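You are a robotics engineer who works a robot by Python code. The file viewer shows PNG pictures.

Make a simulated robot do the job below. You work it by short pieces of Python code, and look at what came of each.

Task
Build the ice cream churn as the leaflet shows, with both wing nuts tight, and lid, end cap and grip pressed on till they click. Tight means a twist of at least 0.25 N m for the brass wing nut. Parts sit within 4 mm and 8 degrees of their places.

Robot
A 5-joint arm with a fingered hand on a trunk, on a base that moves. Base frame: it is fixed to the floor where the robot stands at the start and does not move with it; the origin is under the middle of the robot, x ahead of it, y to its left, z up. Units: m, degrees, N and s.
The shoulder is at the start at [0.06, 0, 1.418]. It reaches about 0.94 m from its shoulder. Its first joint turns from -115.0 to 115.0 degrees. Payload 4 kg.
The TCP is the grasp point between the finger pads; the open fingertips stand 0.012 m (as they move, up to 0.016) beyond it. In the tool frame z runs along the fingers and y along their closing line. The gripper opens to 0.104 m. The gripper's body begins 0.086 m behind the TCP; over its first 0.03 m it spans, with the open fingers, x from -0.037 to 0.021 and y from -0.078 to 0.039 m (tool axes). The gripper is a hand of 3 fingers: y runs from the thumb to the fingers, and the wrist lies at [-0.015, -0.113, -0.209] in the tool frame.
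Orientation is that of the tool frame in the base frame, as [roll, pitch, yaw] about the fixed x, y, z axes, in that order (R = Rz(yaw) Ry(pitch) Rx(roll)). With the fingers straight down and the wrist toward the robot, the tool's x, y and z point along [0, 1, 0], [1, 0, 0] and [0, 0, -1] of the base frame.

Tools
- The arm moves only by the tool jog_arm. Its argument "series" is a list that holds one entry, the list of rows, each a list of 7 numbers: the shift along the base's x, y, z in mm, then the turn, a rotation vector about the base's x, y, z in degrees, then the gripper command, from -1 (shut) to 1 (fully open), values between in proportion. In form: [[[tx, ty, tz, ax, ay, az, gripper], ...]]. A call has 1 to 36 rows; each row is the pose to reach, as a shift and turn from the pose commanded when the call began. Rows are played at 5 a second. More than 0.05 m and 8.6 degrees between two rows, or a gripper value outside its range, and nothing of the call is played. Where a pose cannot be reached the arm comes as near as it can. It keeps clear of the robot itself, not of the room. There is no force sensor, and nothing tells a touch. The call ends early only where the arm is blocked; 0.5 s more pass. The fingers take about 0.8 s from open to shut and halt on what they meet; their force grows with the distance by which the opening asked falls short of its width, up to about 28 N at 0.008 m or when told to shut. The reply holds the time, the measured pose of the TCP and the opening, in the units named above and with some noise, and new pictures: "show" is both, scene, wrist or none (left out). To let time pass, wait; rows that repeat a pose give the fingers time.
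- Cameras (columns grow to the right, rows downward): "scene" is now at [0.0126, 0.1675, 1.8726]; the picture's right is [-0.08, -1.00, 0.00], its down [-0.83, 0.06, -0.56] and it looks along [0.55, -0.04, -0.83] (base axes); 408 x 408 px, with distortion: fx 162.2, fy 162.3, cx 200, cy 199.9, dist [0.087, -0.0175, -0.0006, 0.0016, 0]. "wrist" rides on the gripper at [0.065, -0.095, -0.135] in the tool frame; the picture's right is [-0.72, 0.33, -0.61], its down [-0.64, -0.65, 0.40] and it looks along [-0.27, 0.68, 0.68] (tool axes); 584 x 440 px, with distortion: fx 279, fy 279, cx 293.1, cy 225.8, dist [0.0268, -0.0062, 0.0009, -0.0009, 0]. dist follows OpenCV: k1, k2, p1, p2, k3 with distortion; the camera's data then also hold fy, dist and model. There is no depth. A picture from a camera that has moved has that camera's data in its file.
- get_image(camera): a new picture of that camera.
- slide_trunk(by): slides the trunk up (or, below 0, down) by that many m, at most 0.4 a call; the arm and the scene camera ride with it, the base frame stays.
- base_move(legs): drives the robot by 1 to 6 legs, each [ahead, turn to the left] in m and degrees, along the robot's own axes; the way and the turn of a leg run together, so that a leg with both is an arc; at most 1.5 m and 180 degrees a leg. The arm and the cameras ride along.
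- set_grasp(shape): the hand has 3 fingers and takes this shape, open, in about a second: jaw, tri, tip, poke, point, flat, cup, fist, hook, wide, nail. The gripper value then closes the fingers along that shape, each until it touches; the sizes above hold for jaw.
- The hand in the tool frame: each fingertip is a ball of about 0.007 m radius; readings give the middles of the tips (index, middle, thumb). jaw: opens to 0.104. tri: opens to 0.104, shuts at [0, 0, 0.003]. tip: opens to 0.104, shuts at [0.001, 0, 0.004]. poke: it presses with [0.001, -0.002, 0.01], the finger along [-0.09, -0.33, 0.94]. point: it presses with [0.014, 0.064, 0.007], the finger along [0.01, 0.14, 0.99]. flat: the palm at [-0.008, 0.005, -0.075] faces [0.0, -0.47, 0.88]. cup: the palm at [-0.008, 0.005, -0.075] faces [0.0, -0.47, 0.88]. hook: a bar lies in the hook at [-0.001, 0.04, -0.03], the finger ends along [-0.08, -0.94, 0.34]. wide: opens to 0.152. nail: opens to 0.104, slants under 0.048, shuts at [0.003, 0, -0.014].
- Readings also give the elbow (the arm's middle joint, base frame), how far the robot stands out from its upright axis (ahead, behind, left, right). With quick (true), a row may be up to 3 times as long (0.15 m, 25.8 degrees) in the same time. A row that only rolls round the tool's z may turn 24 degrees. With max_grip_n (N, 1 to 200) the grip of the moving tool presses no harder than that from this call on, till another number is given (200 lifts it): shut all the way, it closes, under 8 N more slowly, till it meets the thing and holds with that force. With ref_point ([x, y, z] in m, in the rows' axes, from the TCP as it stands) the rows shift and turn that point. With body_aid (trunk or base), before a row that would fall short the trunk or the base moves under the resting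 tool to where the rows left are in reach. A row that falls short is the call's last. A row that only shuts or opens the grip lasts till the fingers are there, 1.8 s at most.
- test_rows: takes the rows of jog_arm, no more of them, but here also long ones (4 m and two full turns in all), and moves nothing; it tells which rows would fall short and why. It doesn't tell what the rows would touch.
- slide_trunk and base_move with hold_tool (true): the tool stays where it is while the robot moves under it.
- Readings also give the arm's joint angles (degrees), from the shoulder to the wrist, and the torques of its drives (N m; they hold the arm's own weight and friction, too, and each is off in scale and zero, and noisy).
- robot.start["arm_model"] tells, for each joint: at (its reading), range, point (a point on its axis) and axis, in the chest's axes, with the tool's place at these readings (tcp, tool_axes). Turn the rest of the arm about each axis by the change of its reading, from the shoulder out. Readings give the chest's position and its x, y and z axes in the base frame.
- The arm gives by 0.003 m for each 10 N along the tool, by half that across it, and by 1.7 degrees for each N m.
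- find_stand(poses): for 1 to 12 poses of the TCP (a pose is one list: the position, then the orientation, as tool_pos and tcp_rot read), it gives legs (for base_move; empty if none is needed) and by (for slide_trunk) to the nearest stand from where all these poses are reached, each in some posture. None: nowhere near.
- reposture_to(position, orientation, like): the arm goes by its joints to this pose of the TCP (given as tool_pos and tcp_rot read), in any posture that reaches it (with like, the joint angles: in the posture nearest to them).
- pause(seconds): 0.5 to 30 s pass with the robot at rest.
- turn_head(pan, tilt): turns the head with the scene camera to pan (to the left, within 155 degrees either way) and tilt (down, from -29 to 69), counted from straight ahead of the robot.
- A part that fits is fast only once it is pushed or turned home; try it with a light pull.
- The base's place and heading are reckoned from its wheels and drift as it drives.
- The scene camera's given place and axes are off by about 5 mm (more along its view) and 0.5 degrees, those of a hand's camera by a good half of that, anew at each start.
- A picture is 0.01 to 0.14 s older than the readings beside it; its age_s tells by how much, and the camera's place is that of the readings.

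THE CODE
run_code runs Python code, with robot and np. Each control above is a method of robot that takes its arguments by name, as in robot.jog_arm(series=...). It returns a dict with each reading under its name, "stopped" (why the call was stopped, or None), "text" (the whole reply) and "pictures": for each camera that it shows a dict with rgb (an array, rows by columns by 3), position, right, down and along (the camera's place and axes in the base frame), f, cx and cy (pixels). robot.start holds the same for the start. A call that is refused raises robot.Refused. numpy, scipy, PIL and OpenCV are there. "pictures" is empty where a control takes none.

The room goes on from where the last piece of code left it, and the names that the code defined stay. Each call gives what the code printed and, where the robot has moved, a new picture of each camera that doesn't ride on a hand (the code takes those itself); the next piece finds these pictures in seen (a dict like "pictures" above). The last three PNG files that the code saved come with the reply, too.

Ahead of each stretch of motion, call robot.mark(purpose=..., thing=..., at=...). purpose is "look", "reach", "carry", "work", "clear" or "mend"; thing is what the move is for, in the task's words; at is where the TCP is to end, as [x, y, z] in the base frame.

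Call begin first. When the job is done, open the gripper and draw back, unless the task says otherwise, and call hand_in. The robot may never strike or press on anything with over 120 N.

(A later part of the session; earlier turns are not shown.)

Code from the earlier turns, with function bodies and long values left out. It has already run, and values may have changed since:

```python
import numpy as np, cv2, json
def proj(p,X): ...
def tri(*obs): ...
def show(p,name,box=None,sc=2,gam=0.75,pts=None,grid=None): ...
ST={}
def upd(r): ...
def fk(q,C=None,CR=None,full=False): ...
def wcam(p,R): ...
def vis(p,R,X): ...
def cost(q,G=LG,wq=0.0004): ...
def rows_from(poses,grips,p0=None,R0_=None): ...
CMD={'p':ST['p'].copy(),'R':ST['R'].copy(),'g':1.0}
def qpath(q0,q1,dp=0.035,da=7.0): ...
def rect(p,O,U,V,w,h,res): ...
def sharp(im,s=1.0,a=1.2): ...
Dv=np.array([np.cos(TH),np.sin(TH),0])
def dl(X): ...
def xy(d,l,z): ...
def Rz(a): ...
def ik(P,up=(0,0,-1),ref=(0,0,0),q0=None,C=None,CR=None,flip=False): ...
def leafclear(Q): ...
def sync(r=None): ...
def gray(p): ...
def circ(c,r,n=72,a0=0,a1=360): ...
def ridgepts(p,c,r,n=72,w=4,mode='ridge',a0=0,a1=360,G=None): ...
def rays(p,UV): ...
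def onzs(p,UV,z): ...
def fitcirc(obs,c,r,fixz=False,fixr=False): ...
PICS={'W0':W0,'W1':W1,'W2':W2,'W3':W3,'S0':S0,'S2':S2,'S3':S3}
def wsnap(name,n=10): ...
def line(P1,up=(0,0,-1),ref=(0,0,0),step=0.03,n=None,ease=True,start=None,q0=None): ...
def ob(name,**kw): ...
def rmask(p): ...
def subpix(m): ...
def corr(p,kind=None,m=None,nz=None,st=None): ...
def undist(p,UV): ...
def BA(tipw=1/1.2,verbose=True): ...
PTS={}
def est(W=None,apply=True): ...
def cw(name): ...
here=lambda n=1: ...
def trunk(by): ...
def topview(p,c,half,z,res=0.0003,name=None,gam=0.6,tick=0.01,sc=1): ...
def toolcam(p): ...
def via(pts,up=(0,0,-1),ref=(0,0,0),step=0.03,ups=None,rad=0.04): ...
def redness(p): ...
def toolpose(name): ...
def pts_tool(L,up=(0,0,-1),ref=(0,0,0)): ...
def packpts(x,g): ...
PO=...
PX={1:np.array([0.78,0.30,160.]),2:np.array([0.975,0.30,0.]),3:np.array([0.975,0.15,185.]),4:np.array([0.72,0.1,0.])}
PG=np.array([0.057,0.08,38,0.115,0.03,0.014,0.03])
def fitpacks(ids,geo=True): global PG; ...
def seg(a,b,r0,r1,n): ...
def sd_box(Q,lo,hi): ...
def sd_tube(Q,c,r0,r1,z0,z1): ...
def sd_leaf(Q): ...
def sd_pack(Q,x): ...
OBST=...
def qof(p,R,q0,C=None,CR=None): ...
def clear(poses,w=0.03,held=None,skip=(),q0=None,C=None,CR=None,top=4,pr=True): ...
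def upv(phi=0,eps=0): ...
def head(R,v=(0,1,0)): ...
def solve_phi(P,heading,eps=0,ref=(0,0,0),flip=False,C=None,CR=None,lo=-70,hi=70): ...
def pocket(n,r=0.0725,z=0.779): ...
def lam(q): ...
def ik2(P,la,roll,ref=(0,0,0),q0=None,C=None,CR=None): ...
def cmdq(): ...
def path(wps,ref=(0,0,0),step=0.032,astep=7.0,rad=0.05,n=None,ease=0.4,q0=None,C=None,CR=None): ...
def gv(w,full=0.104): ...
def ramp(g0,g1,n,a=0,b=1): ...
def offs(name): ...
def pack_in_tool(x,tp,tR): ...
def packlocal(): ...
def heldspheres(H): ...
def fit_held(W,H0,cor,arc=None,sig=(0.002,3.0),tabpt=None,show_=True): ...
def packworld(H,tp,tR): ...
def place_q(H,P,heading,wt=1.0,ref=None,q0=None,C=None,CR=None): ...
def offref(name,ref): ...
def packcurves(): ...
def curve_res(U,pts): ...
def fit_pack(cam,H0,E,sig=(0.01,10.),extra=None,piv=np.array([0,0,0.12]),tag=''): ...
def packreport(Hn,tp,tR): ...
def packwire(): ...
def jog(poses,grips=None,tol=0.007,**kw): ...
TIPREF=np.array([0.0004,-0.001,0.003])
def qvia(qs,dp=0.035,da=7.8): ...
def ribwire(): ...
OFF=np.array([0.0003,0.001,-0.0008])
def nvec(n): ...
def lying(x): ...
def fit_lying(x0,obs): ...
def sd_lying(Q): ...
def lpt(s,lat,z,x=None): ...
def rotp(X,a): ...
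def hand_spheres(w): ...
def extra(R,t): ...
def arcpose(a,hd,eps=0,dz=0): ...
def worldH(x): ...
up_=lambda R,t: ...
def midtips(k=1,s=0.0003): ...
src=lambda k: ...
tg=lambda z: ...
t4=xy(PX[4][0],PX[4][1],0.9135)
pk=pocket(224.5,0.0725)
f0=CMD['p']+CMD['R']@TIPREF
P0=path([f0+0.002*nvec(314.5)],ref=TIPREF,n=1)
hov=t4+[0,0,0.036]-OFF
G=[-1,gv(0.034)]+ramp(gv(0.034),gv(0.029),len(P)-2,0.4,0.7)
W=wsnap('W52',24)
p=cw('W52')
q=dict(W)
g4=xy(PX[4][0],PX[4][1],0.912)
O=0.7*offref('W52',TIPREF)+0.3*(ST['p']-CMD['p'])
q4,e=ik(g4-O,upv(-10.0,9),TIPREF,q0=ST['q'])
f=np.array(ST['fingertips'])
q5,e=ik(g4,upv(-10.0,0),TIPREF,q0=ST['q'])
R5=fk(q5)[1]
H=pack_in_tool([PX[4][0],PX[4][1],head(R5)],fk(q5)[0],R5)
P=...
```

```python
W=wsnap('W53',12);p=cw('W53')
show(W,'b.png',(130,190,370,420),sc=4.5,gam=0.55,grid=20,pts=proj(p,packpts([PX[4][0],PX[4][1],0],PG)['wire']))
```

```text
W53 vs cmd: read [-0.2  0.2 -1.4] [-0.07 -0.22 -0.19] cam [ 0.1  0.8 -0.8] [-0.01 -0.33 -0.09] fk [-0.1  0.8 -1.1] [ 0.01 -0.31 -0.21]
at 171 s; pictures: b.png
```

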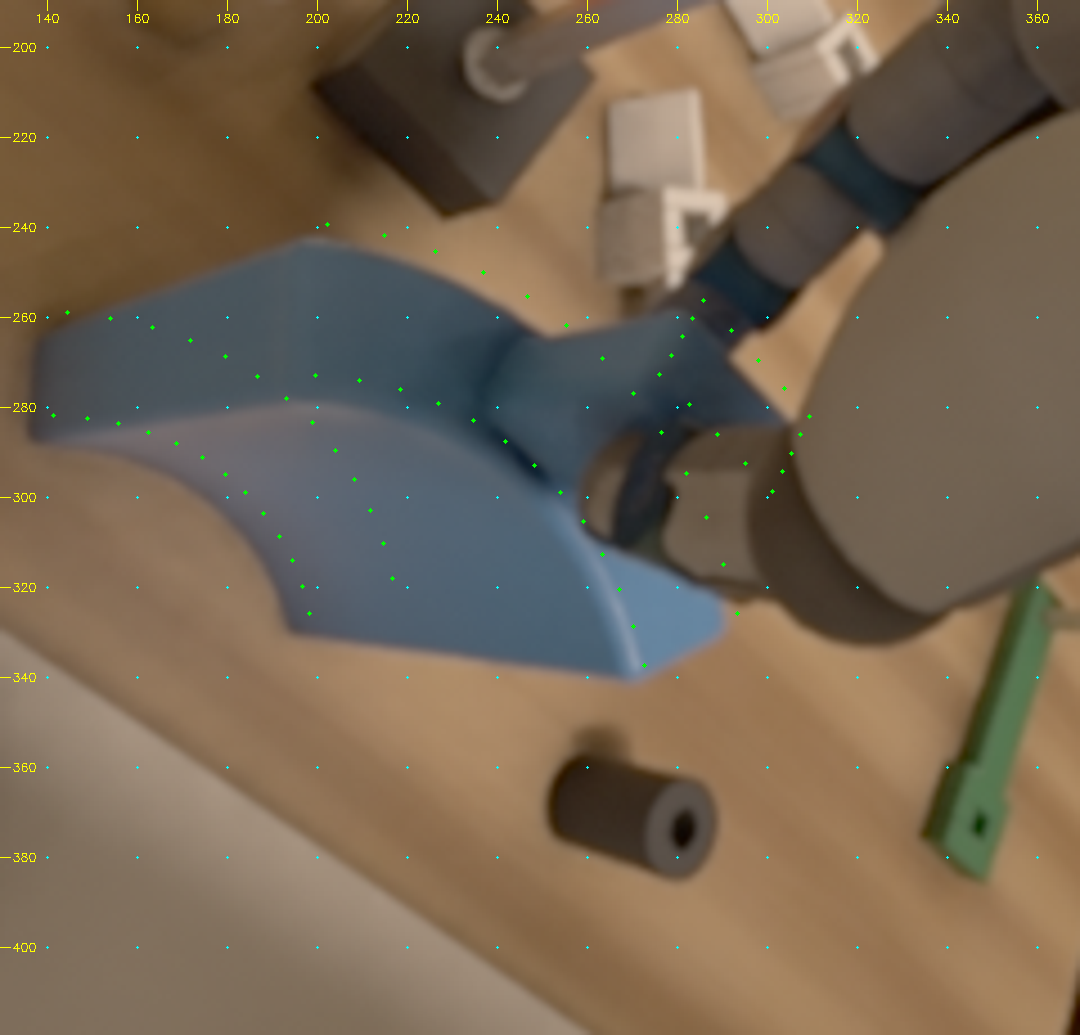

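```python
ob('spacer2',W53=(281.3,373.7));ob('crankhole',W53=(347.3,372.7))
P=path([g4+[0,0,0.03]+0.006*Dv-O,(xy(0.726,0.10,1.005),lam(q5)-3,q5[4]),(xy(0.765,0.30,1.01),lam(q5)-2,q5[4])],ref=TIPREF,rad=0.04,step=0.028)
assert clear(P,0.012,heldspheres(H),skip=('table',))>0.012
robot.mark(purpose='carry',thing='ice pack',at=list(map(float,xy(pk[0],pk[1],0.93))))
jog(P,-1);print(ST['fingertips'])
W=wsnap('W54',12);cam=toolcam(W)
show(W,'b.png',(100,190,360,420),sc=4.2,gam=0.55,grid=20,pts=proj(cam,packwire()@H[0].T+H[1]))
```

```text
clear: [('leafribs', 22, 0, [0.059, -0.011, 0.131]), ('grip', 22, 7, [-0.011, -0.011, 0.143]), ('leaflet', 24, 0, [0.068, -0.103, -0.143]), ('shaft', 32, 1, [0.005, 0.033, -0.05])]
t 173.3 dl [0.7661 0.2998 1.0129] err [-0.  -0.7 -0.1] [ 0.   0.1 -0.1] w 0.0078 q [ -9.3  61.5 110.9 -28.4 -16.2] tq [ -0.16 -17.43  -3.11  -0.82  -0.03] zc 1.4437
[[0.0008, 0.0078, 0.0045], [-0.0092, -0.0023, -0.0592], [-0.0003, -0.0149, 0.0032]]
W54 vs cmd: read [-0.  -0.7 -0.1] [ 0.03  0.13 -0.11] cam [ 0.8 -1.7  0.6] [ 0.03  0.13 -0.04] fk [-1.  -0.   0.3] [ 0.08  0.15 -0.15]
at 173 s; pictures: scene, b.png
```

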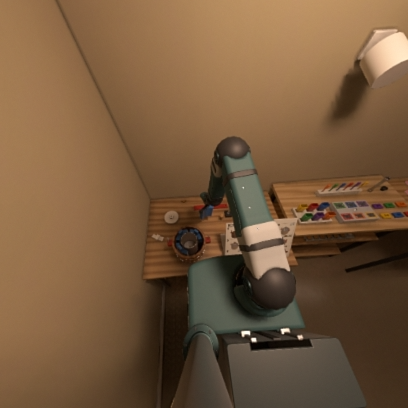

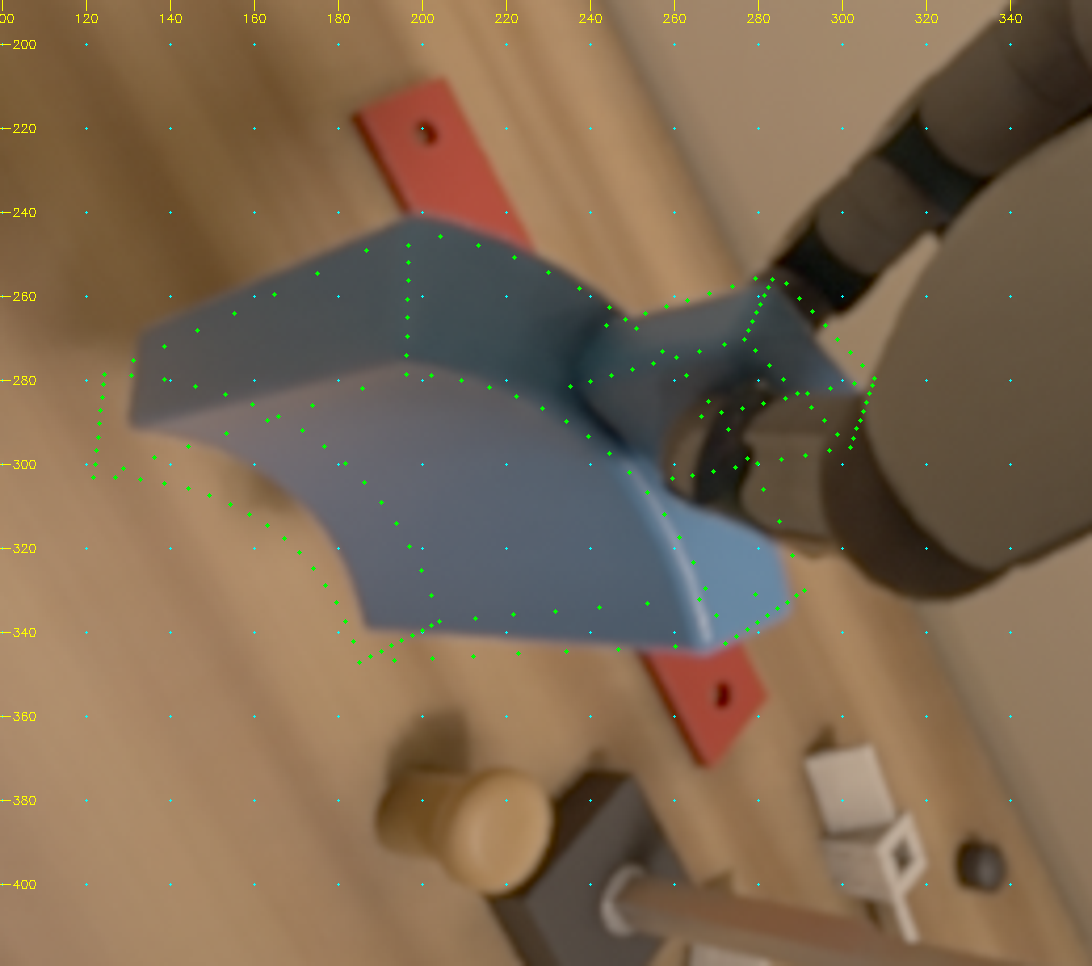

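```python
ob('brL',W54=(201.3,221));ob('brR',W54=(271.5,354.7));ob('padA',W54=(314.5,393.5));ob('cap',W54=(335,396))
def fitheld(H0,E,pts,cam,k=0,sig=(0.004,8)):
    L=packlocal();mt=midtips(k,0.0007)
    ex=lambda R,t:np.r_[mt(R,t),((proj(cam,np.array([L[n] for n in pts])@R.T+t)-np.array(list(pts.values())))/0.8).ravel()]
    return fit_pack(cam,H0,E,extra=ex,sig=sig)
H=fitheld(H,dict(vop=[(150,261),(180,248)],vim=[(200,340),(230,342.3),(255,344)],to=[(215,244.5),(232,253),(244,261)],To=[(289,264),(299,276)]),dict(bip=(129.8,291.3),bop=(132.7,269.3),bim=(186.3,338.7),tim=(266,345.7),tom=(288,335),top=(198.5,239.7)),cam)
tp,tR=toolpose('W54');print(packworld(H,tp,tR));tips=np.array(ST['fingertips']);print('tips in pack frame',((tips-H[1])@H[0]).round(4))
show(W,'b.png',(100,190,360,420),sc=4.2,gam=0.55,grid=20,pts=proj(cam,packwire()@H[0].T+H[1]))
qp=place_q(H,xy(pk[0],pk[1],0.94),224.5,q0=[-32,50,114,54,164]);print(lam(qp))
```

```text
fit [ 0.6 -0.3 -0.1] [-3.6  0.1  4.7] sd [0.3 0.4 0.7] [0.2 0.3 0.3] rms 0.74
(array([0.7687, 0.3014, 0.8638]), np.float64(17.173695030092556), (np.float64(-1.9267058874230623), np.float64(-1.2443659541059557)))
tips in pack frame [[ 0.011   0.0003  0.1447]
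 [ 0.0057  0.0011  0.2097]
 [-0.0114 -0.0021  0.1479]]
place [-31.6  48.3 117.8  47.8 159.7] tilt [ 0.4 -1.2] yaw err -1.7 pos [-0.  0.  0.]
-33.899328420532555
at 173 s; pictures: b.png
```

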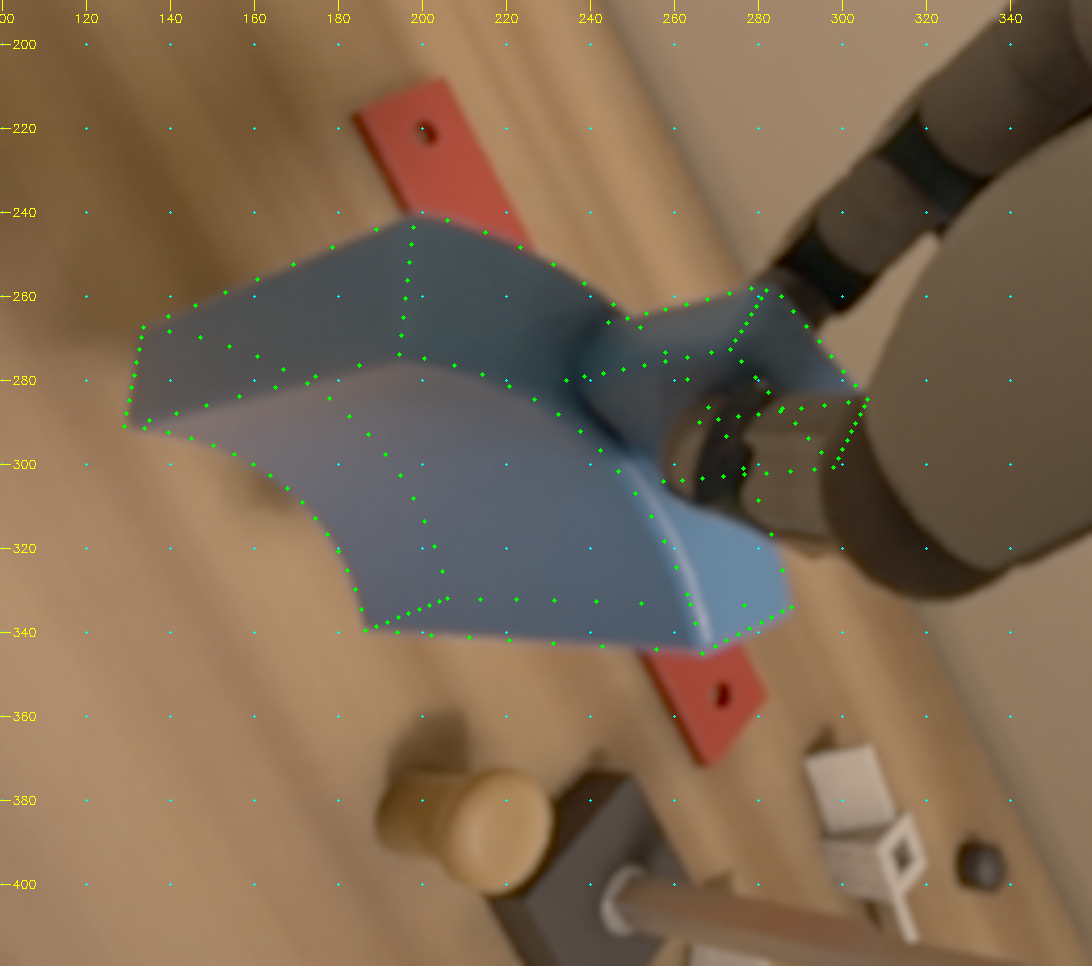

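```python
com=H[0]@[-0.004,0,0.07]+H[1]
cz=lambda d,l,z:xy(d,l,z)
P=path([(cz(0.775,0.315,0.935),8,20),(cz(0.775,0.335,0.95),-8,122),(cz(0.76,0.35,1.0),lam(qp),qp[4]),cz(0.62,0.41,1.03),cz(pk[0]+0.003,pk[1]+0.003,1.028),cz(pk[0]+0.003,pk[1]+0.003,1.008)],ref=com,rad=0.12,step=0.028,astep=7.6,ease=0.25)
print(len(P));clear(P,0.012,heldspheres(H),top=6)
print([ (round(np.degrees(np.arcsin(R[2,0]))),round(np.degrees(np.arcsin(R[2,1])))) for p_,R in P])
print([dl(p_).round(2).tolist() for p_,R in P[::3]])
print(robot.test_rows(series=[rows_from(P[:36],-1)])['text'][:200])
```

```text
34
clear: [('pack2', 15, 28, [0.043, 0.006, 0.133]), ('can', 20, 33, [0.061, -0.0, 0.131]), ('bucket', 31, 33, [0.061, -0.0, 0.131]), ('pack3', 34, 27, [-0.01, -0.005, 0.144]), ('lugs', 38, 33, [0.061, -0.0, 0.131]), ('studR', 38, 32, [0.061, -0.0, 0.131])]
[(-6, -5), (-3, -8), (-1, -12), (1, -16), (3, -20), (4, -24), (4, -27), (4, -30), (3, -32), (3, -34), (2, -35), (1, -36), (0, -37), (-1, -37), (-2, -37), (-4, -37), (-5, -36), (-6, -34), (-8, -32), (-10, -29), (-12, -25), (-13, -20), (-13, -15), (-13, -10), (-12, -6), (-11, -5), (-11, -5), (-11, -5), (-11, -5), (-11, -5), (-11, -5), (-11, -5), (-11, -5), (-11, -5)]
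[[0.77, 0.3, 1.01], [0.79, 0.29, 1.01], [0.8, 0.28, 1.0], [0.8, 0.28, 1.0], [0.78, 0.27, 1.0], [0.76, 0.28, 1.01], [0.75, 0.3, 1.02], [0.75, 0.32, 1.05], [0.72, 0.36, 1.08], [0.65, 0.39, 1.1], [0.57, 0.39, 1.11], [0.52, 0.38, 1.09]]
every row is in reach
fingertips at the last pose, as now bent (base frame): [[0.593, 0.229, 1.082], [0.598, 0.23, 1.146], [0.612, 0.242, 1.085]]
at 173 s; pictures: scene
```

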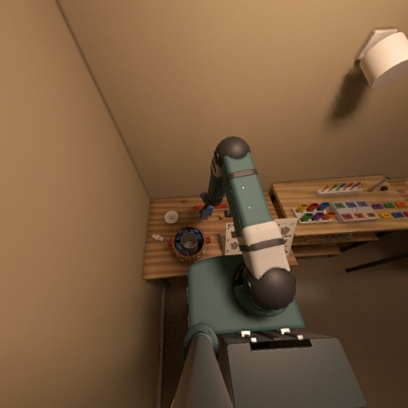

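```python
jog(P[:26],-1);f=np.array(ST['fingertips']);print(f)
W=wsnap('W55',8);cam=toolcam(W)
show(W,'b.png',(100,190,360,420),sc=4.2,gam=0.55,grid=20,pts=proj(cam,packwire()@H[0].T+H[1]))
PF=P[26:]
```

```text
t 179.1 dl [0.6936 0.3688 1.0909] err [-1.4 -0.5 -1.4] [-0.   0.1  0.2] w 0.0075 q [-20.2  61.1  83.3  69.4 159.6] tq [  0.65 -19.05  -5.35   0.46  -0.12] zc 1.4437
[[ 0.0013  0.0091  0.0042]
 [-0.0092 -0.0023 -0.0592]
 [-0.0015 -0.0142  0.0019]]
W55 vs cmd: read [-1.4 -0.5 -1.4] [-0.04  0.06  0.21] cam [-2.7 -0.1 -1.1] [-0.1   0.16  0.27] fk [-2.8  0.6 -1. ] [-0.01  0.    0.1 ]
at 179 s; pictures: scene, b.png
```

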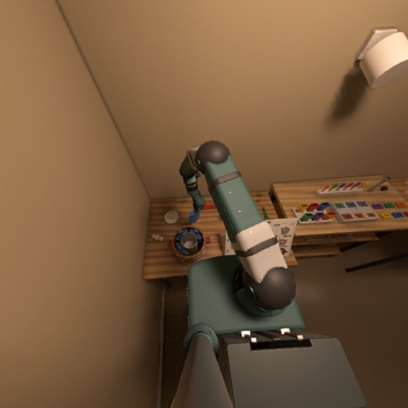

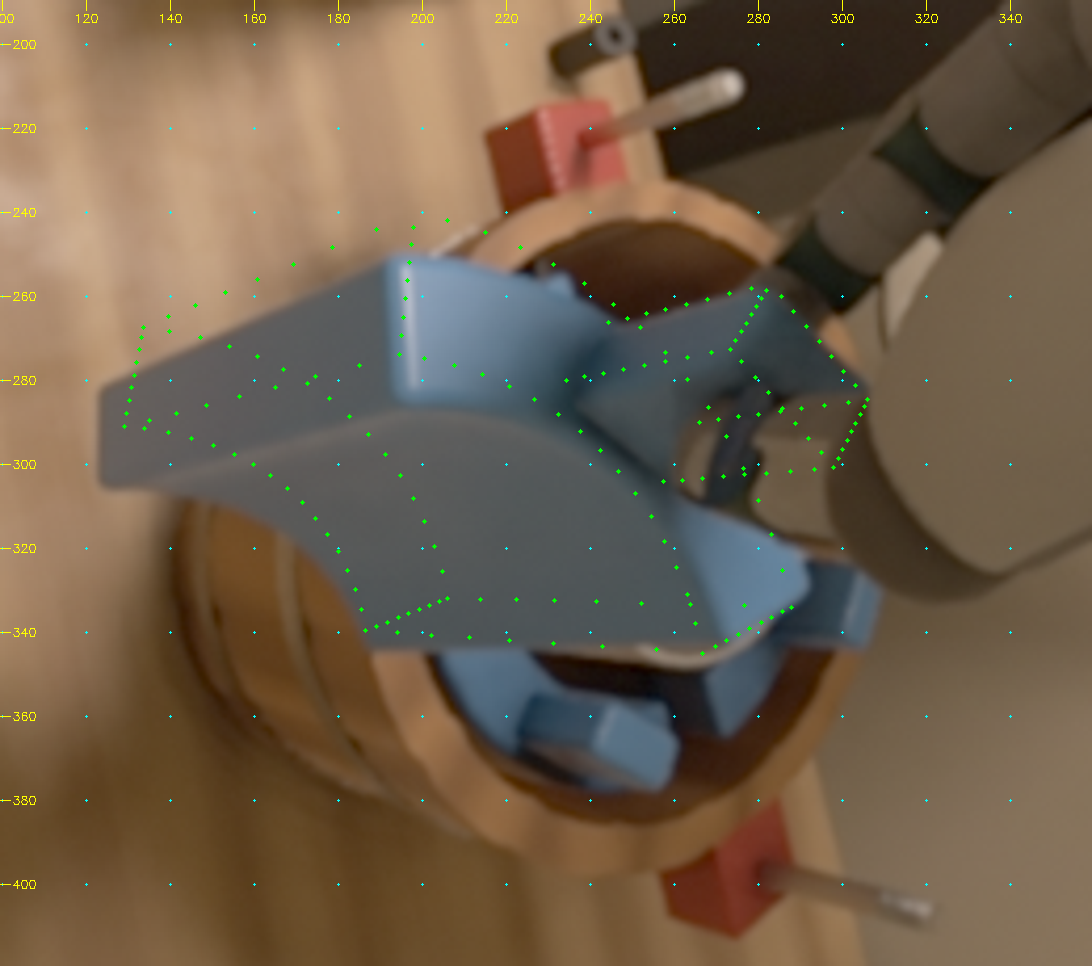

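```python
ob('sp1',W55=(246,198.3));ob('studRtop',W55=(273,210));ob('studLtop',W55=(321,406.5))
H=fitheld(H,dict(vop=[(140,274),(180,256)],vim=[(205,344),(230,344),(250,343.5)],to=[(215,252.3),(228,256.5)],bi=[(148,308),(165,314.5),(180,329)],To=[(289,265),(299,276)]),dict(bip=(122.8,305.7),bop=(123.2,281.5),bim=(188.5,344),tim=(271,344.5),tom=(293.5,328),top=(193,249.5),tip=(192.5,286.5)),cam)
tp,tR=toolpose('W55');print(packworld(H,tp,tR));tips=np.array(ST['fingertips']);print('tips in pack frame',((tips-H[1])@H[0]).round(4))
qp=place_q(H,xy(pk[0],pk[1],0.94),224.5,wt=1.3);print(lam(qp))
off=offref('W55',H[1]);print(off)
P=path([(xy(0.60,0.40,0.965),lam(qp),qp[4]),xy(pk[0]+0.002,pk[1]+0.002,0.962),xy(pk[0],pk[1],0.938)-off*0.6],ref=H[1],step=0.026,rad=0.04)
print(len(P),dl(CMD['p']+CMD['R']@H[1]));assert clear(P,0.012,heldspheres(H),top=6)>0.008
jog(P,-1);print(ST['fingertips'])
W=wsnap('W56',16);cam=toolcam(W);c=cw('W56');tp,tR=toolpose('W56');packreport(H,tp,tR)
pts=np.vstack([proj(cam,np.vstack(list(packcurves().values()))@H[0].T+H[1])[::6],proj(c,ribwire())])
show(W,'a.png',(70,190,330,420),4.2,0.55,pts=pts,grid=20)
```

```text
fit [-0.4 -1.1  0.7] [ 1.8 -0.7 -7.7] sd [0.3 0.4 0.8] [0.2 0.2 0.3] rms 1.12
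(array([0.6997, 0.3791, 0.9411]), np.float64(-141.14183554079412), (np.float64(-1.7762628262918305), np.float64(-3.2491688222911876)))
tips in pack frame [[ 0.0121 -0.0003  0.146 ]
 [ 0.0022  0.0005  0.2105]
 [-0.0112 -0.0013  0.1492]]
place [-33.6  49.7 115.3  51.8 165.6] tilt [-0.3  1. ] yaw err 2.7 pos [ 0. -0. -0.]
-36.78042305179588
[-0.0031 -0.0003 -0.0011]
8 [0.7026 0.3802 0.9422]
clear: [('pack2', 17, 2, [0.023, -0.0, 0.138]), ('can', 20, 7, [0.058, -0.012, 0.132]), ('bucket', 32, 7, [-0.012, -0.008, 0.144]), ('studR', 39, 7, [0.058, -0.012, 0.132]), ('pack3', 39, 2, [-0.012, -0.008, 0.144]), ('lugs', 41, 7, [0.058, -0.012, 0.132])]
t 181.6 dl [0.5224 0.381  1.0884] err [ 0.8  1.  -0.8] [-0.2 -0.   0.2] w 0.0075 q [-33.8  50.3 114.5  52.1 165.9] tq [  0.2  -14.86  -2.75   0.55  -0.04] zc 1.4437
[[0.0013, 0.0091, 0.0042], [-0.0092, -0.0023, -0.0592], [0.0006, -0.0139, 0.0015]]
W56 vs cmd: read [ 0.8  1.  -0.8] [-0.22 -0.04  0.16] cam [-0.   1.4 -0.3] [-0.32  0.12  0.17] fk [-0.3  2.  -0.8] [-0.24  0.02  0.06]
(array([0.5253, 0.3802, 0.9384]), np.float64(-132.66535583169951), (np.float64(-0.5069916472262347), np.float64(1.1894003961823807)))
bom r83.3 a189.2 z937.3 | bim r62.4 a188.5 z937.4 | bop r79.3 a261.6 z939.3 | bip r58.3 a261.0 z938.9 | tom r84.0 a187.4 z1058.2 | tim r63.1 a186.1 z1058.3 | top r77.0 a260.6 z1060.2 | tip r56.0 a259.5 z1059.8
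at 182 s; pictures: scene, a.png
```

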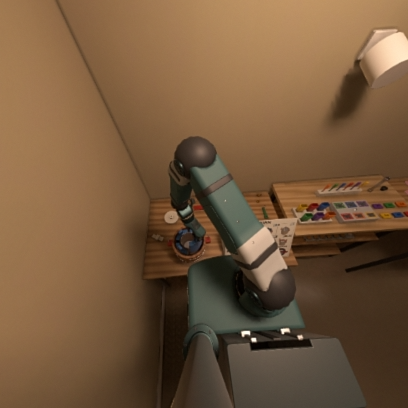

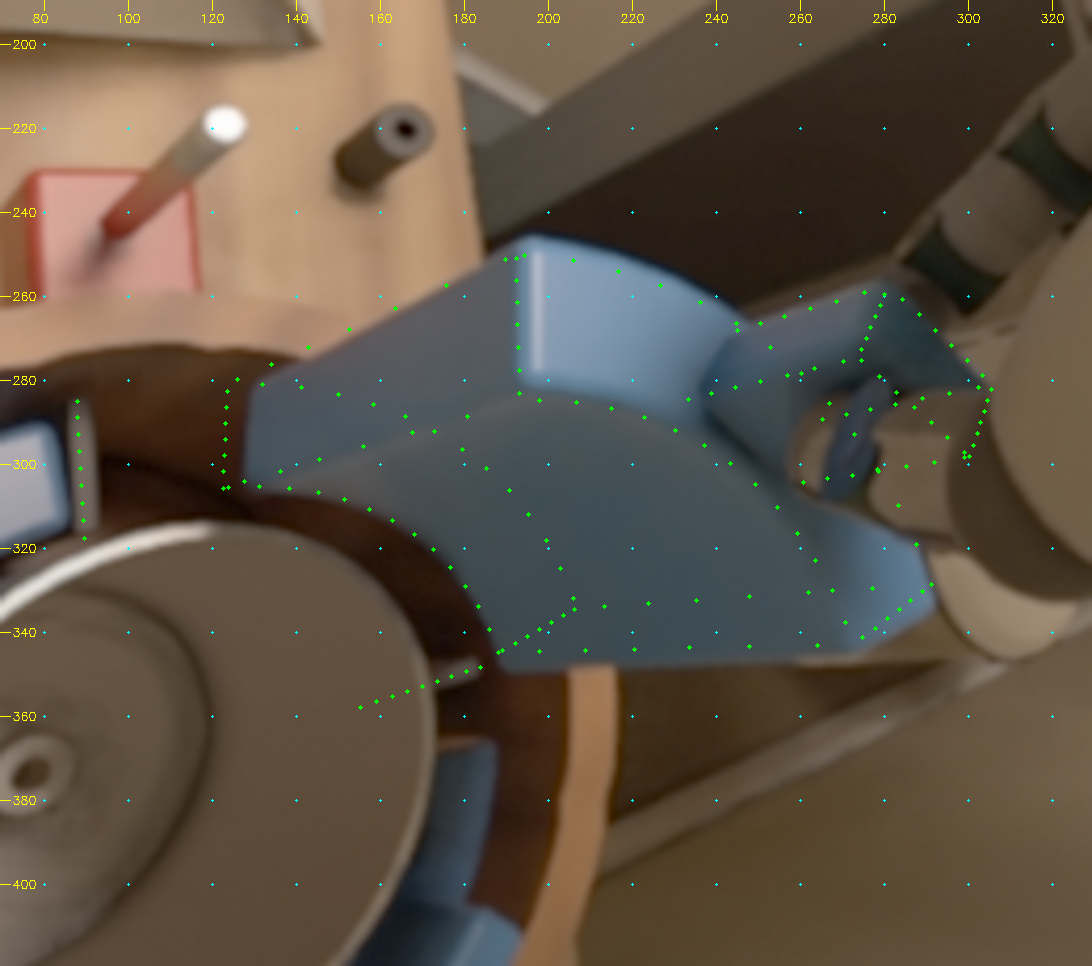

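```python
ob('sp1',W56=(166,220.3));ob('studRtop',W56=(122.8,219));ob('boss2',W56=(76.3,373));BA(verbose=False)
for n in('boss2','studRtop','studLtop','sp1','spacer2','padA','padB','brL','brM','brR','lidhole','crankhole','cap','nut1'): print(n,dl(PTS[n]))
cam=toolcam(W);c=cw('W56');tp,tR=toolpose('W56')
H=fitheld(H,dict(vop=[(142,275.5),(180,253.3)],vim=[(205,348.3),(230,347.6),(250,346.6)],to=[(212,249),(228,255.3),(242,263)],bi=[(148,310),(165,318.5),(180,334)],To=[(289,265),(299,277)],bep=[(128,295)]),dict(bip=(127,305.5),bop=(129.7,282.3),bim=(189,349.7),tim=(270,345.7),tom=(293,332.5),top=(194.5,245),tip=(192,281.5)),cam)
packreport(H,tp,tR);tips=np.array(ST['fingertips']);print('tips in pack frame',((tips-H[1])@H[0]).round(4))
pts=np.vstack([proj(cam,np.vstack(list(packcurves().values()))@H[0].T+H[1])[::6],proj(c,ribwire())])
show(W,'a.png',(70,190,330,420),4.2,0.55,pts=pts,grid=20)
qp=place_q(H,xy(pk[0],pk[1],0.89),224.5,wt=1.3);print(lam(qp))
```

```text
boss2 [0.5747 0.4276 0.8013]
studRtop [0.5741 0.3097 0.9834]
studLtop [0.5769 0.55   0.9812]
sp1 [0.4595 0.2514 0.8066]
spacer2 [ 0.6998 -0.0312  0.8031]
padA [0.9143 0.0316 0.7959]
padB [0.823  0.0455 0.7951]
brL [0.8948 0.364  0.7725]
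brM [0.8934 0.2441 0.7726]
brR [0.8923 0.1245 0.7726]
lidhole [0.8267 0.5548 0.7886]
crankhole [ 0.7654 -0.1687  0.7747]
cap [ 0.9687 -0.0315  0.7752]
nut1 [0.9621 0.4573 0.7766]
 fit [-0.2  0.4  1.2] [ 1.5 -2.3  4.7] sd [0.3 0.4 0.7] [0.2 0.2 0.3] rms 1.29
(array([0.5224, 0.3854, 0.937 ]), np.float64(-137.52175600084686), (np.float64(0.5433468660883075), np.float64(-1.1112965737888134)))
bom r82.2 a183.9 z938.0 | bim r61.2 a183.1 z937.8 | bop r78.4 a257.5 z936.0 | bip r57.4 a257.0 z936.4 | tom r81.2 a185.6 z1058.9 | tim r60.2 a185.3 z1058.7 | top r80.4 a258.6 z1056.9 | tip r59.4 a258.6 z1057.3
tips in pack frame [[ 0.0114 -0.      0.1473]
 [ 0.0006 -0.0027  0.2117]
 [-0.0116 -0.001   0.1503]]
place [-32.6  57.9 110.8  48.5 165.9] tilt [ 0.4 -1.1] yaw err -3.4 pos [-0.  0. -0.]
-37.14614741957175
at 182 s; pictures: a.png
```

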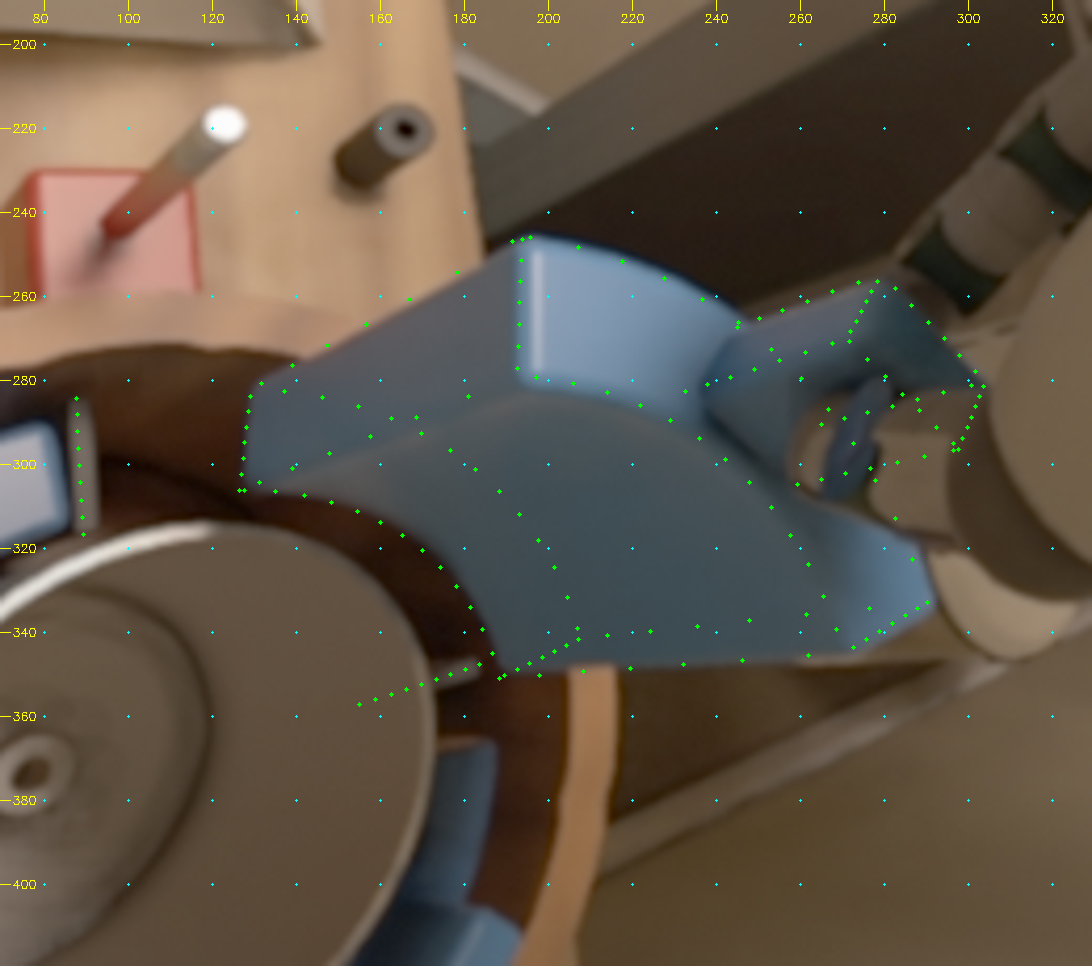

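```python
off=offref('W56',H[1])*0.8;print(off)
pk=pocket(224.8,0.0735)
tg=lambda z:xy(pk[0],pk[1],z)-off
P=path([(tg(0.925),lam(qp),qp[4]-0.5),tg(0.884)],ref=H[1],step=0.014,rad=0.02)
print(len(P),packworld(H,P[-1][0]+off,P[-1][1]));clear(P,0.012,heldspheres(H),top=5)
jog(P)
print(ST['fingertips'])
W=wsnap('W57',12)
tp,tR=toolpose('W57');c=cw('W57');cam=toolcam(W)
packreport(H,tp,tR)
pts=np.vstack([proj(cam,np.vstack(list(packcurves().values()))@H[0].T+H[1])[::6],proj(c,ribwire())])
show(W,'a.png',(70,190,330,420),4.2,0.55,pts=pts,grid=20)
```

```text
[-0.0003  0.0009 -0.0004]
4 (array([0.5235, 0.3781, 0.884 ]), np.float64(-138.98128453448058), (np.float64(0.7811070450690483), np.float64(-1.2825040230828604)))
clear: [('bucket', 2, 2, [0.055, -0.01, 0.135]), ('can', 8, 1, [-0.017, -0.012, 0.144]), ('lugs', 15, 2, [0.055, -0.01, 0.135]), ('pack2', 19, 3, [0.055, -0.01, 0.135]), ('pack1', 21, 3, [-0.017, -0.012, 0.144])]
t 182.9 dl [0.5224 0.3732 1.0332] err [-1.3  0.3 -2.9] [-0.2 -0.1  0.2] w 0.0075 q [-32.5  58.9 110.6  47.6 165.9] tq [  0.01 -16.31  -1.66   0.51  -0.02] zc 1.4437
[[0.0013, 0.0091, 0.0042], [-0.0092, -0.0023, -0.0592], [0.0006, -0.0139, 0.0015]]
W57 vs cmd: read [-1.3  0.3 -2.9] [-0.23 -0.07  0.16] cam [-1.1  0.9 -1.9] [-0.26 -0.02  0.01] fk [-1.6  1.3 -1.6] [-0.26 -0.12  0.01]
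(array([0.523 , 0.3773, 0.8825]), np.float64(-138.96618293638542), (np.float64(0.7026064722261123), np.float64(-1.034186337296185)))
bom r81.3 a189.1 z883.6 | bim r60.4 a190.6 z883.3 | bop r87.2 a258.6 z881.5 | bip r66.2 a259.1 z881.8 | tom r80.3 a190.8 z1004.5 | tim r59.4 a192.9 z1004.2 | top r89.0 a259.8 z1002.4 | tip r68.1 a260.7 z1002.7
at 183 s; pictures: scene, a.png
```

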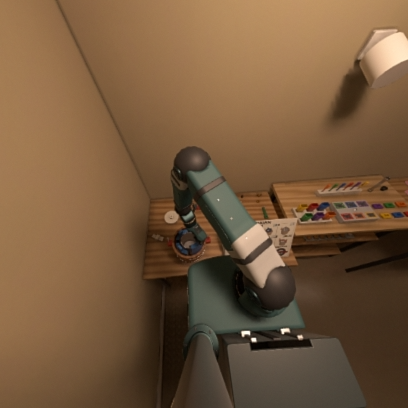

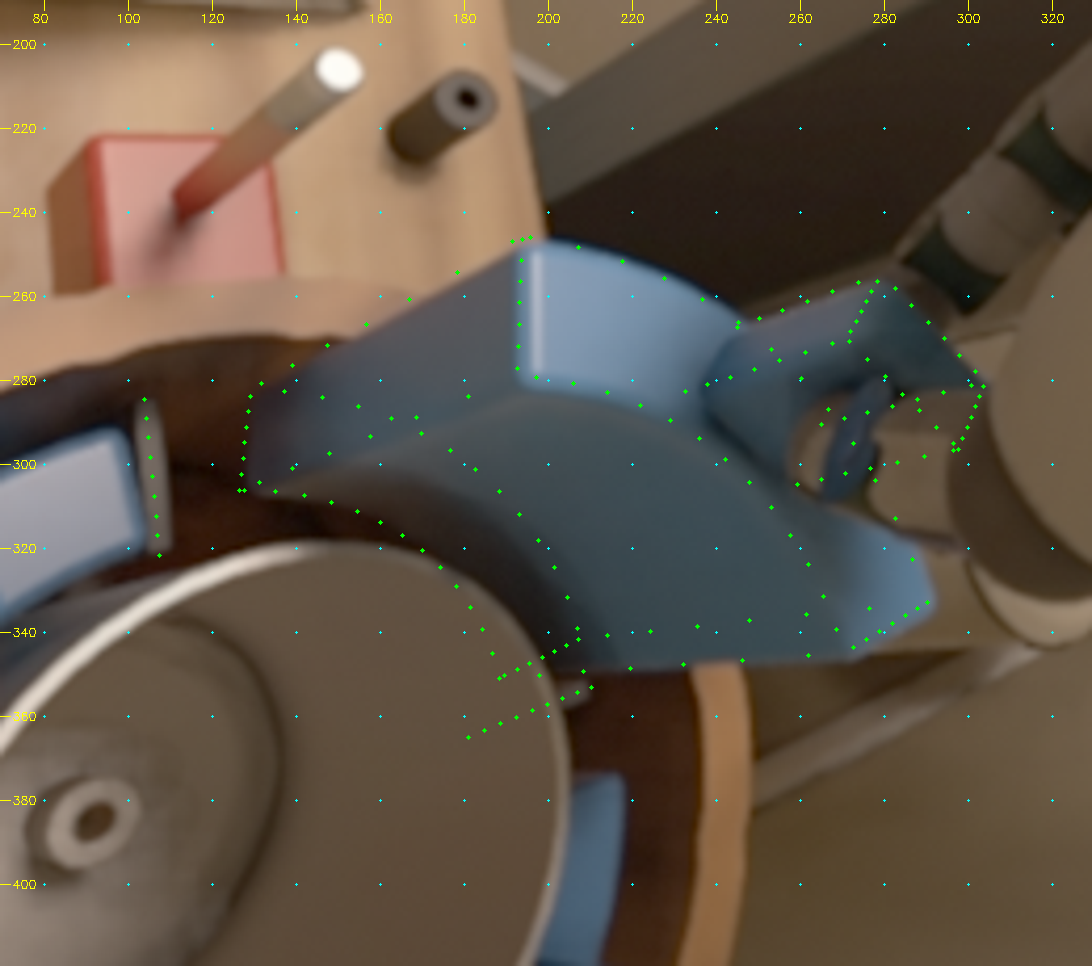

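```python
ob('sp1',W57=(180.7,213));ob('studRtop',W57=(150,206));ob('boss2',W57=(92,385))
off=offref('W57',H[1])*0.8;print(off)
pk=pocket(224.8,0.0725)
tg=lambda z:xy(pk[0],pk[1],z)-off
P=path([tg(0.862),tg(0.7805)],ref=H[1],step=0.015,rad=0.02);clear(P,0.022)
jog(P)
print(ST['fingertips'])
W=wsnap('W58',16)
tp,tR=toolpose('W58');c=cw('W58');cam=toolcam(W)
packreport(H,tp,tR)
pts=np.vstack([proj(cam,np.vstack(list(packcurves().values()))@H[0].T+H[1])[::6],proj(c,ribwire())])
show(W,'a.png',(70,130,380,440),3.4,0.55,pts=pts,grid=20)
```

```text
[-0.0008  0.0002 -0.0015]
clear: [('can', 12, 6, [0.0, -0.024, -0.01]), ('bucket', 26, 6, [0.001, 0.025, -0.01]), ('studR', 55, 6, [0.007, 0.028, -0.08]), ('pack2', 58, 6, [0.0, -0.036, -0.035])]
t 184.8 dl [0.5249 0.3742 0.9324] err [ 0.1 -0.6 -1.3] [-0.3 -0.1 -0.1] w 0.0075 q [-32.7  75.8  98.1  43.2 166. ] tq [  0.35 -17.13  -1.01   0.46  -0.03] zc 1.4437
[[0.0013, 0.0091, 0.0042], [-0.0092, -0.0023, -0.0592], [0.0006, -0.0139, 0.0015]]
W58 vs cmd: read [ 0.1 -0.6 -1.3] [-0.32 -0.12 -0.08] cam [ 0.4  1.  -0.5] [-0.39 -0.08  0.13] fk [-1.6  1.5 -2.3] [-0.31 -0.13 -0.01]
(array([0.5256, 0.379 , 0.7815]), np.float64(-138.70175208579883), (np.float64(0.6167004712342241), np.float64(-0.9181295498848621)))
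bom r78.7 a188.3 z782.4 | bim r57.8 a189.4 z782.3 | bop r84.8 a260.2 z780.6 | bip r63.9 a261.1 z780.9 | tom r77.7 a189.8 z903.4 | tim r56.9 a191.6 z903.2 | top r86.5 a261.3 z901.5 | tip r65.6 a262.5 z901.8
at 185 s; pictures: scene, a.png
```

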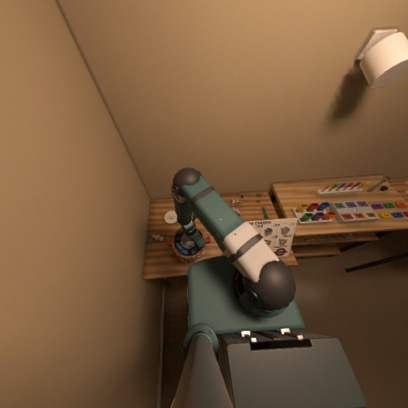

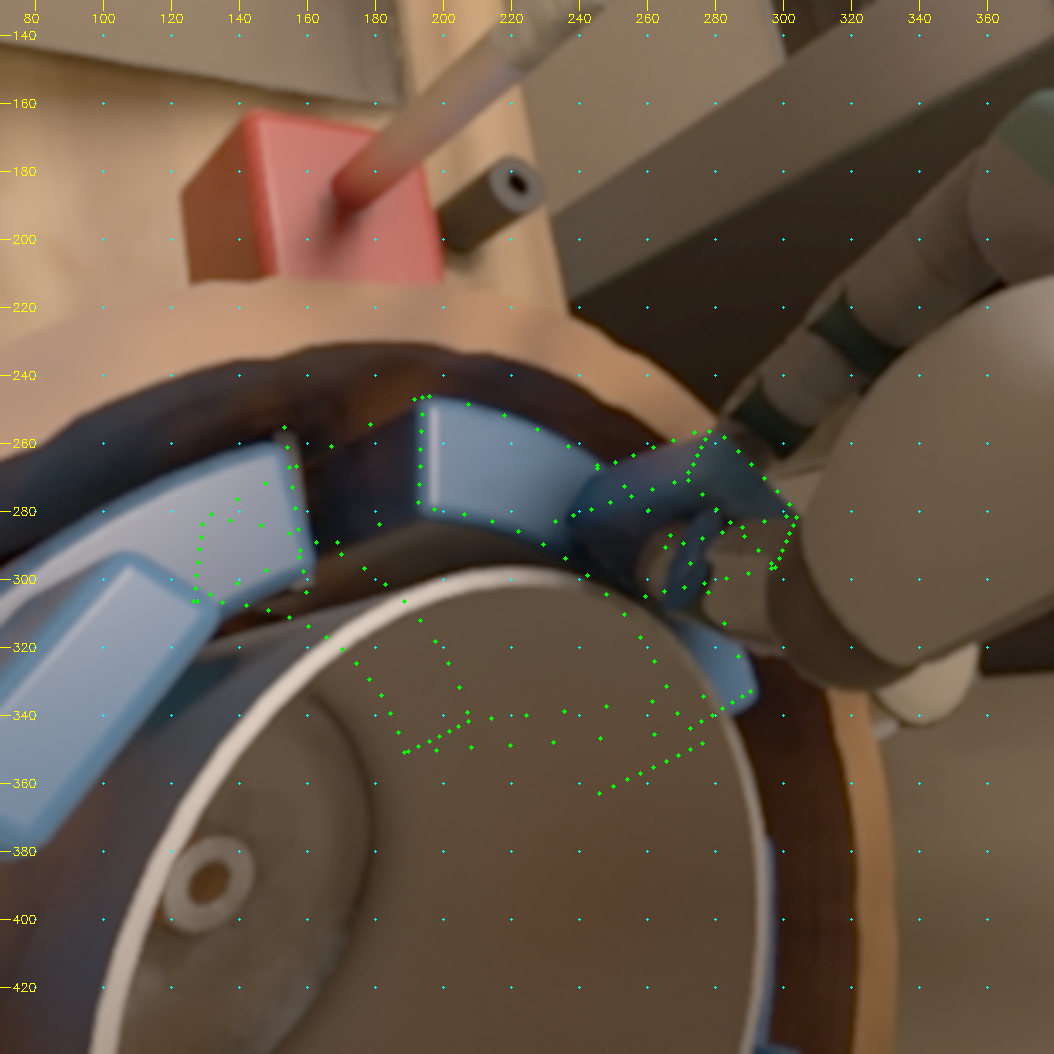

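```python
ob('sp1',W58=(222,183.5));ob('boss2',W58=(131,389.5));BA(verbose=False);print(dl(PTS['boss2']))
sh=np.array([xy(0.8096,0.1197,0.8),xy(0.803,0.122,1.0)])
for n,W_ in PICS.items():
    if n[0]!='W' : continue
    c=cw(n);uv=proj(c,sh);dep=(sh-c['position'])@c['along']
    if dep.min()>0.03 and np.all(uv[:,0]>0) and np.all(uv[:,0]<584) and np.all(uv[:,1]>0) and np.all(uv[:,1]<440): print(n,uv.round().tolist(),dep.round(2),dl(c['position']).round(2))
```

```text
[0.5749 0.4279 0.8019]
W0 [[282.0, 240.0], [339.0, 178.0]] [0.68 0.62] [0.17 0.14 1.04]
W1 [[234.0, 158.0], [336.0, 156.0]] [0.53 0.46] [0.35 0.04 1.11]
W7 [[143.0, 288.0], [184.0, 251.0]] [0.48 0.34] [0.64 0.19 1.33]
W8 [[300.0, 388.0], [387.0, 388.0]] [0.54 0.4 ] [0.53 0.4  1.28]
W29 [[335.0, 377.0], [550.0, 376.0]] [0.33 0.19] [0.65 0.34 1.06]
W52 [[218.0, 212.0], [351.0, 138.0]] [0.33 0.18] [0.65 0.18 1.1 ]
W53 [[241.0, 203.0], [424.0, 121.0]] [0.31 0.16] [0.64 0.19 1.05]
at 185 s; pictures: none, as the robot has not moved
```

```python
def sshow(n,f,box,sc,gam=0.7,grid=10,pts=None,a=1):
    q=dict(PICS[n]);q['rgb']=sharp(PICS[n]['rgb'],1,a);show(q,f,box,sc=sc,gam=gam,grid=grid,pts=pts)
sshow('W53','a.png',(215,105,425,225),6)
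sshow('W29','b.png',(305,335,560,420),5)
sshow('W8','c.png',(275,360,400,420),9)
```

```text
at 185 s; pictures: a.png, b.png, c.png
```

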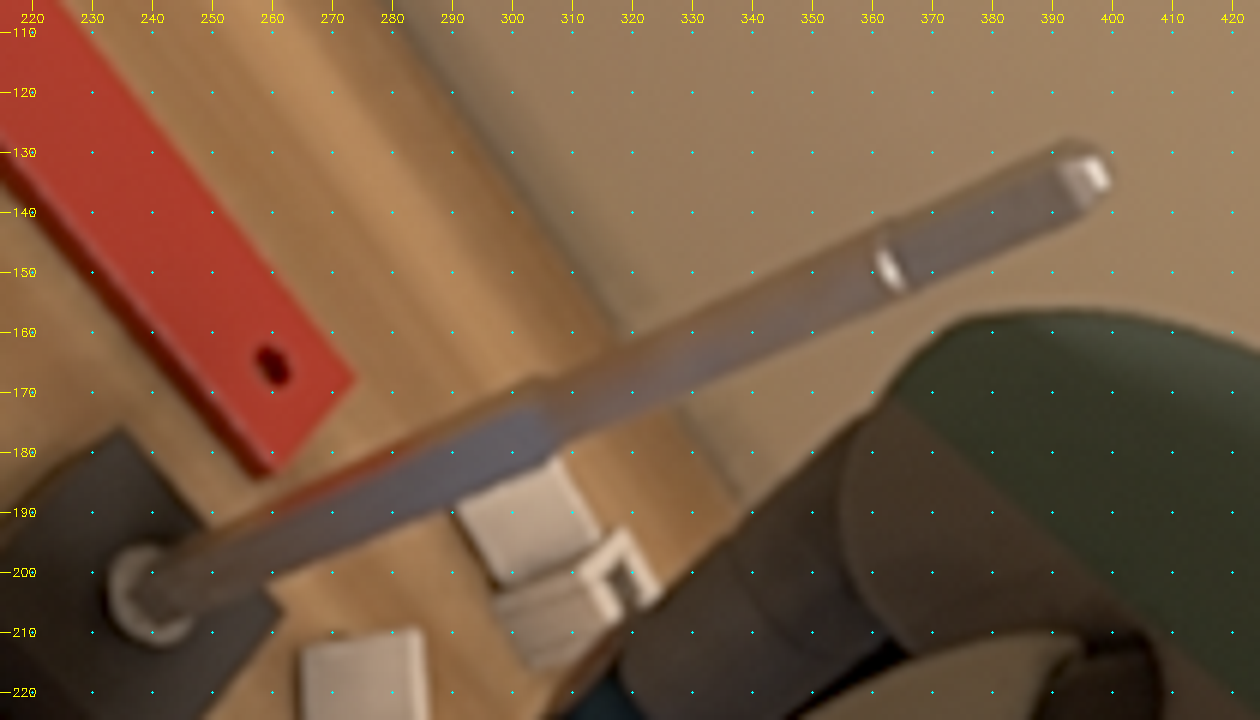

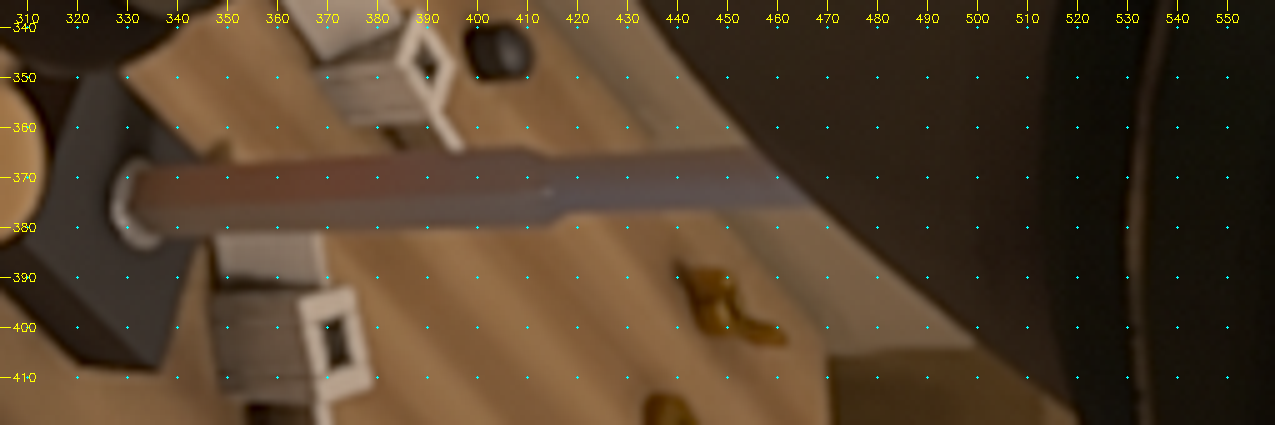

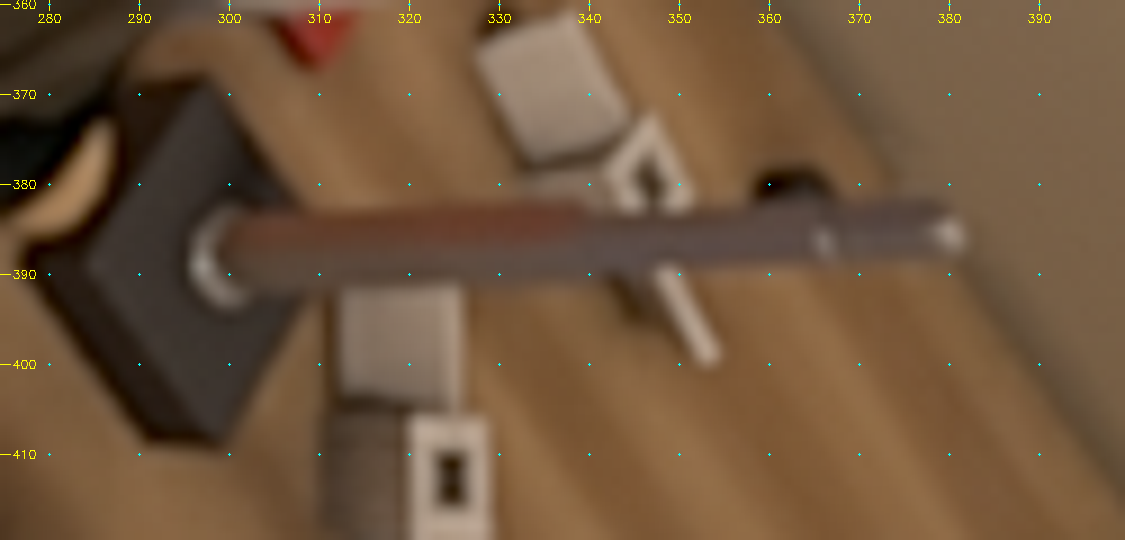

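```python
for n,o in dict(top=dict(W52=(335.3,147),W53=(396.3,133.5),W8=(380,385.5)),step=dict(W52=(311.5,160),W53=(364.3,147.8),W8=(367,385.7)),sq=dict(W53=(305,173.5),W29=(411,372),W52=(267,184),W8=(337,387)),collar=dict(W52=(218.7,211.3),W53=(240.7,203.5),W29=(333.3,375),W8=(300,387.5))).items():
    X=tri(*[(cw(k),v) for k,v in o.items()]);print(n,dl(X[0]),X[1:])
import os;print([f for f in os.listdir('.') if f.endswith('png')])
W1=PICS['W1'];q=dict(W1);q['rgb']=sharp(W1['rgb'],1,1);show(q,'a.png',sc=2.4,gam=0.8)
```

```text
top [0.8119 0.1182 0.9807] (array([0.0001, 0.0008, 0.0009]),)
step [0.8115 0.1186 0.957 ] (array([0.0003, 0.0006, 0.0008]),)
sq [0.811  0.1197 0.8975] (array([0.0012, 0.0006, 0.0006, 0.0016]),)
collar [0.8129 0.1184 0.7952] (array([0.0002, 0.0003, 0.0003, 0.0003]),)
['l1.png', 's3.png', 's0.png', 'w2.png', 'w8.png', 'w12.png', 'leaf.png', 'l2.png', 'a.png', 'l3.png', 'w9.png', 'w6.png', 'c.png', 's.png', 'w10.png', 'w.png', 'w4.png', 's2.png', 'w7.png', 's1.png', 't2.png', 'w5.png', 'w0.png', 'w3.png', 't1.png', 'w1.png', 'b.png']
at 185 s; pictures: a.png
```

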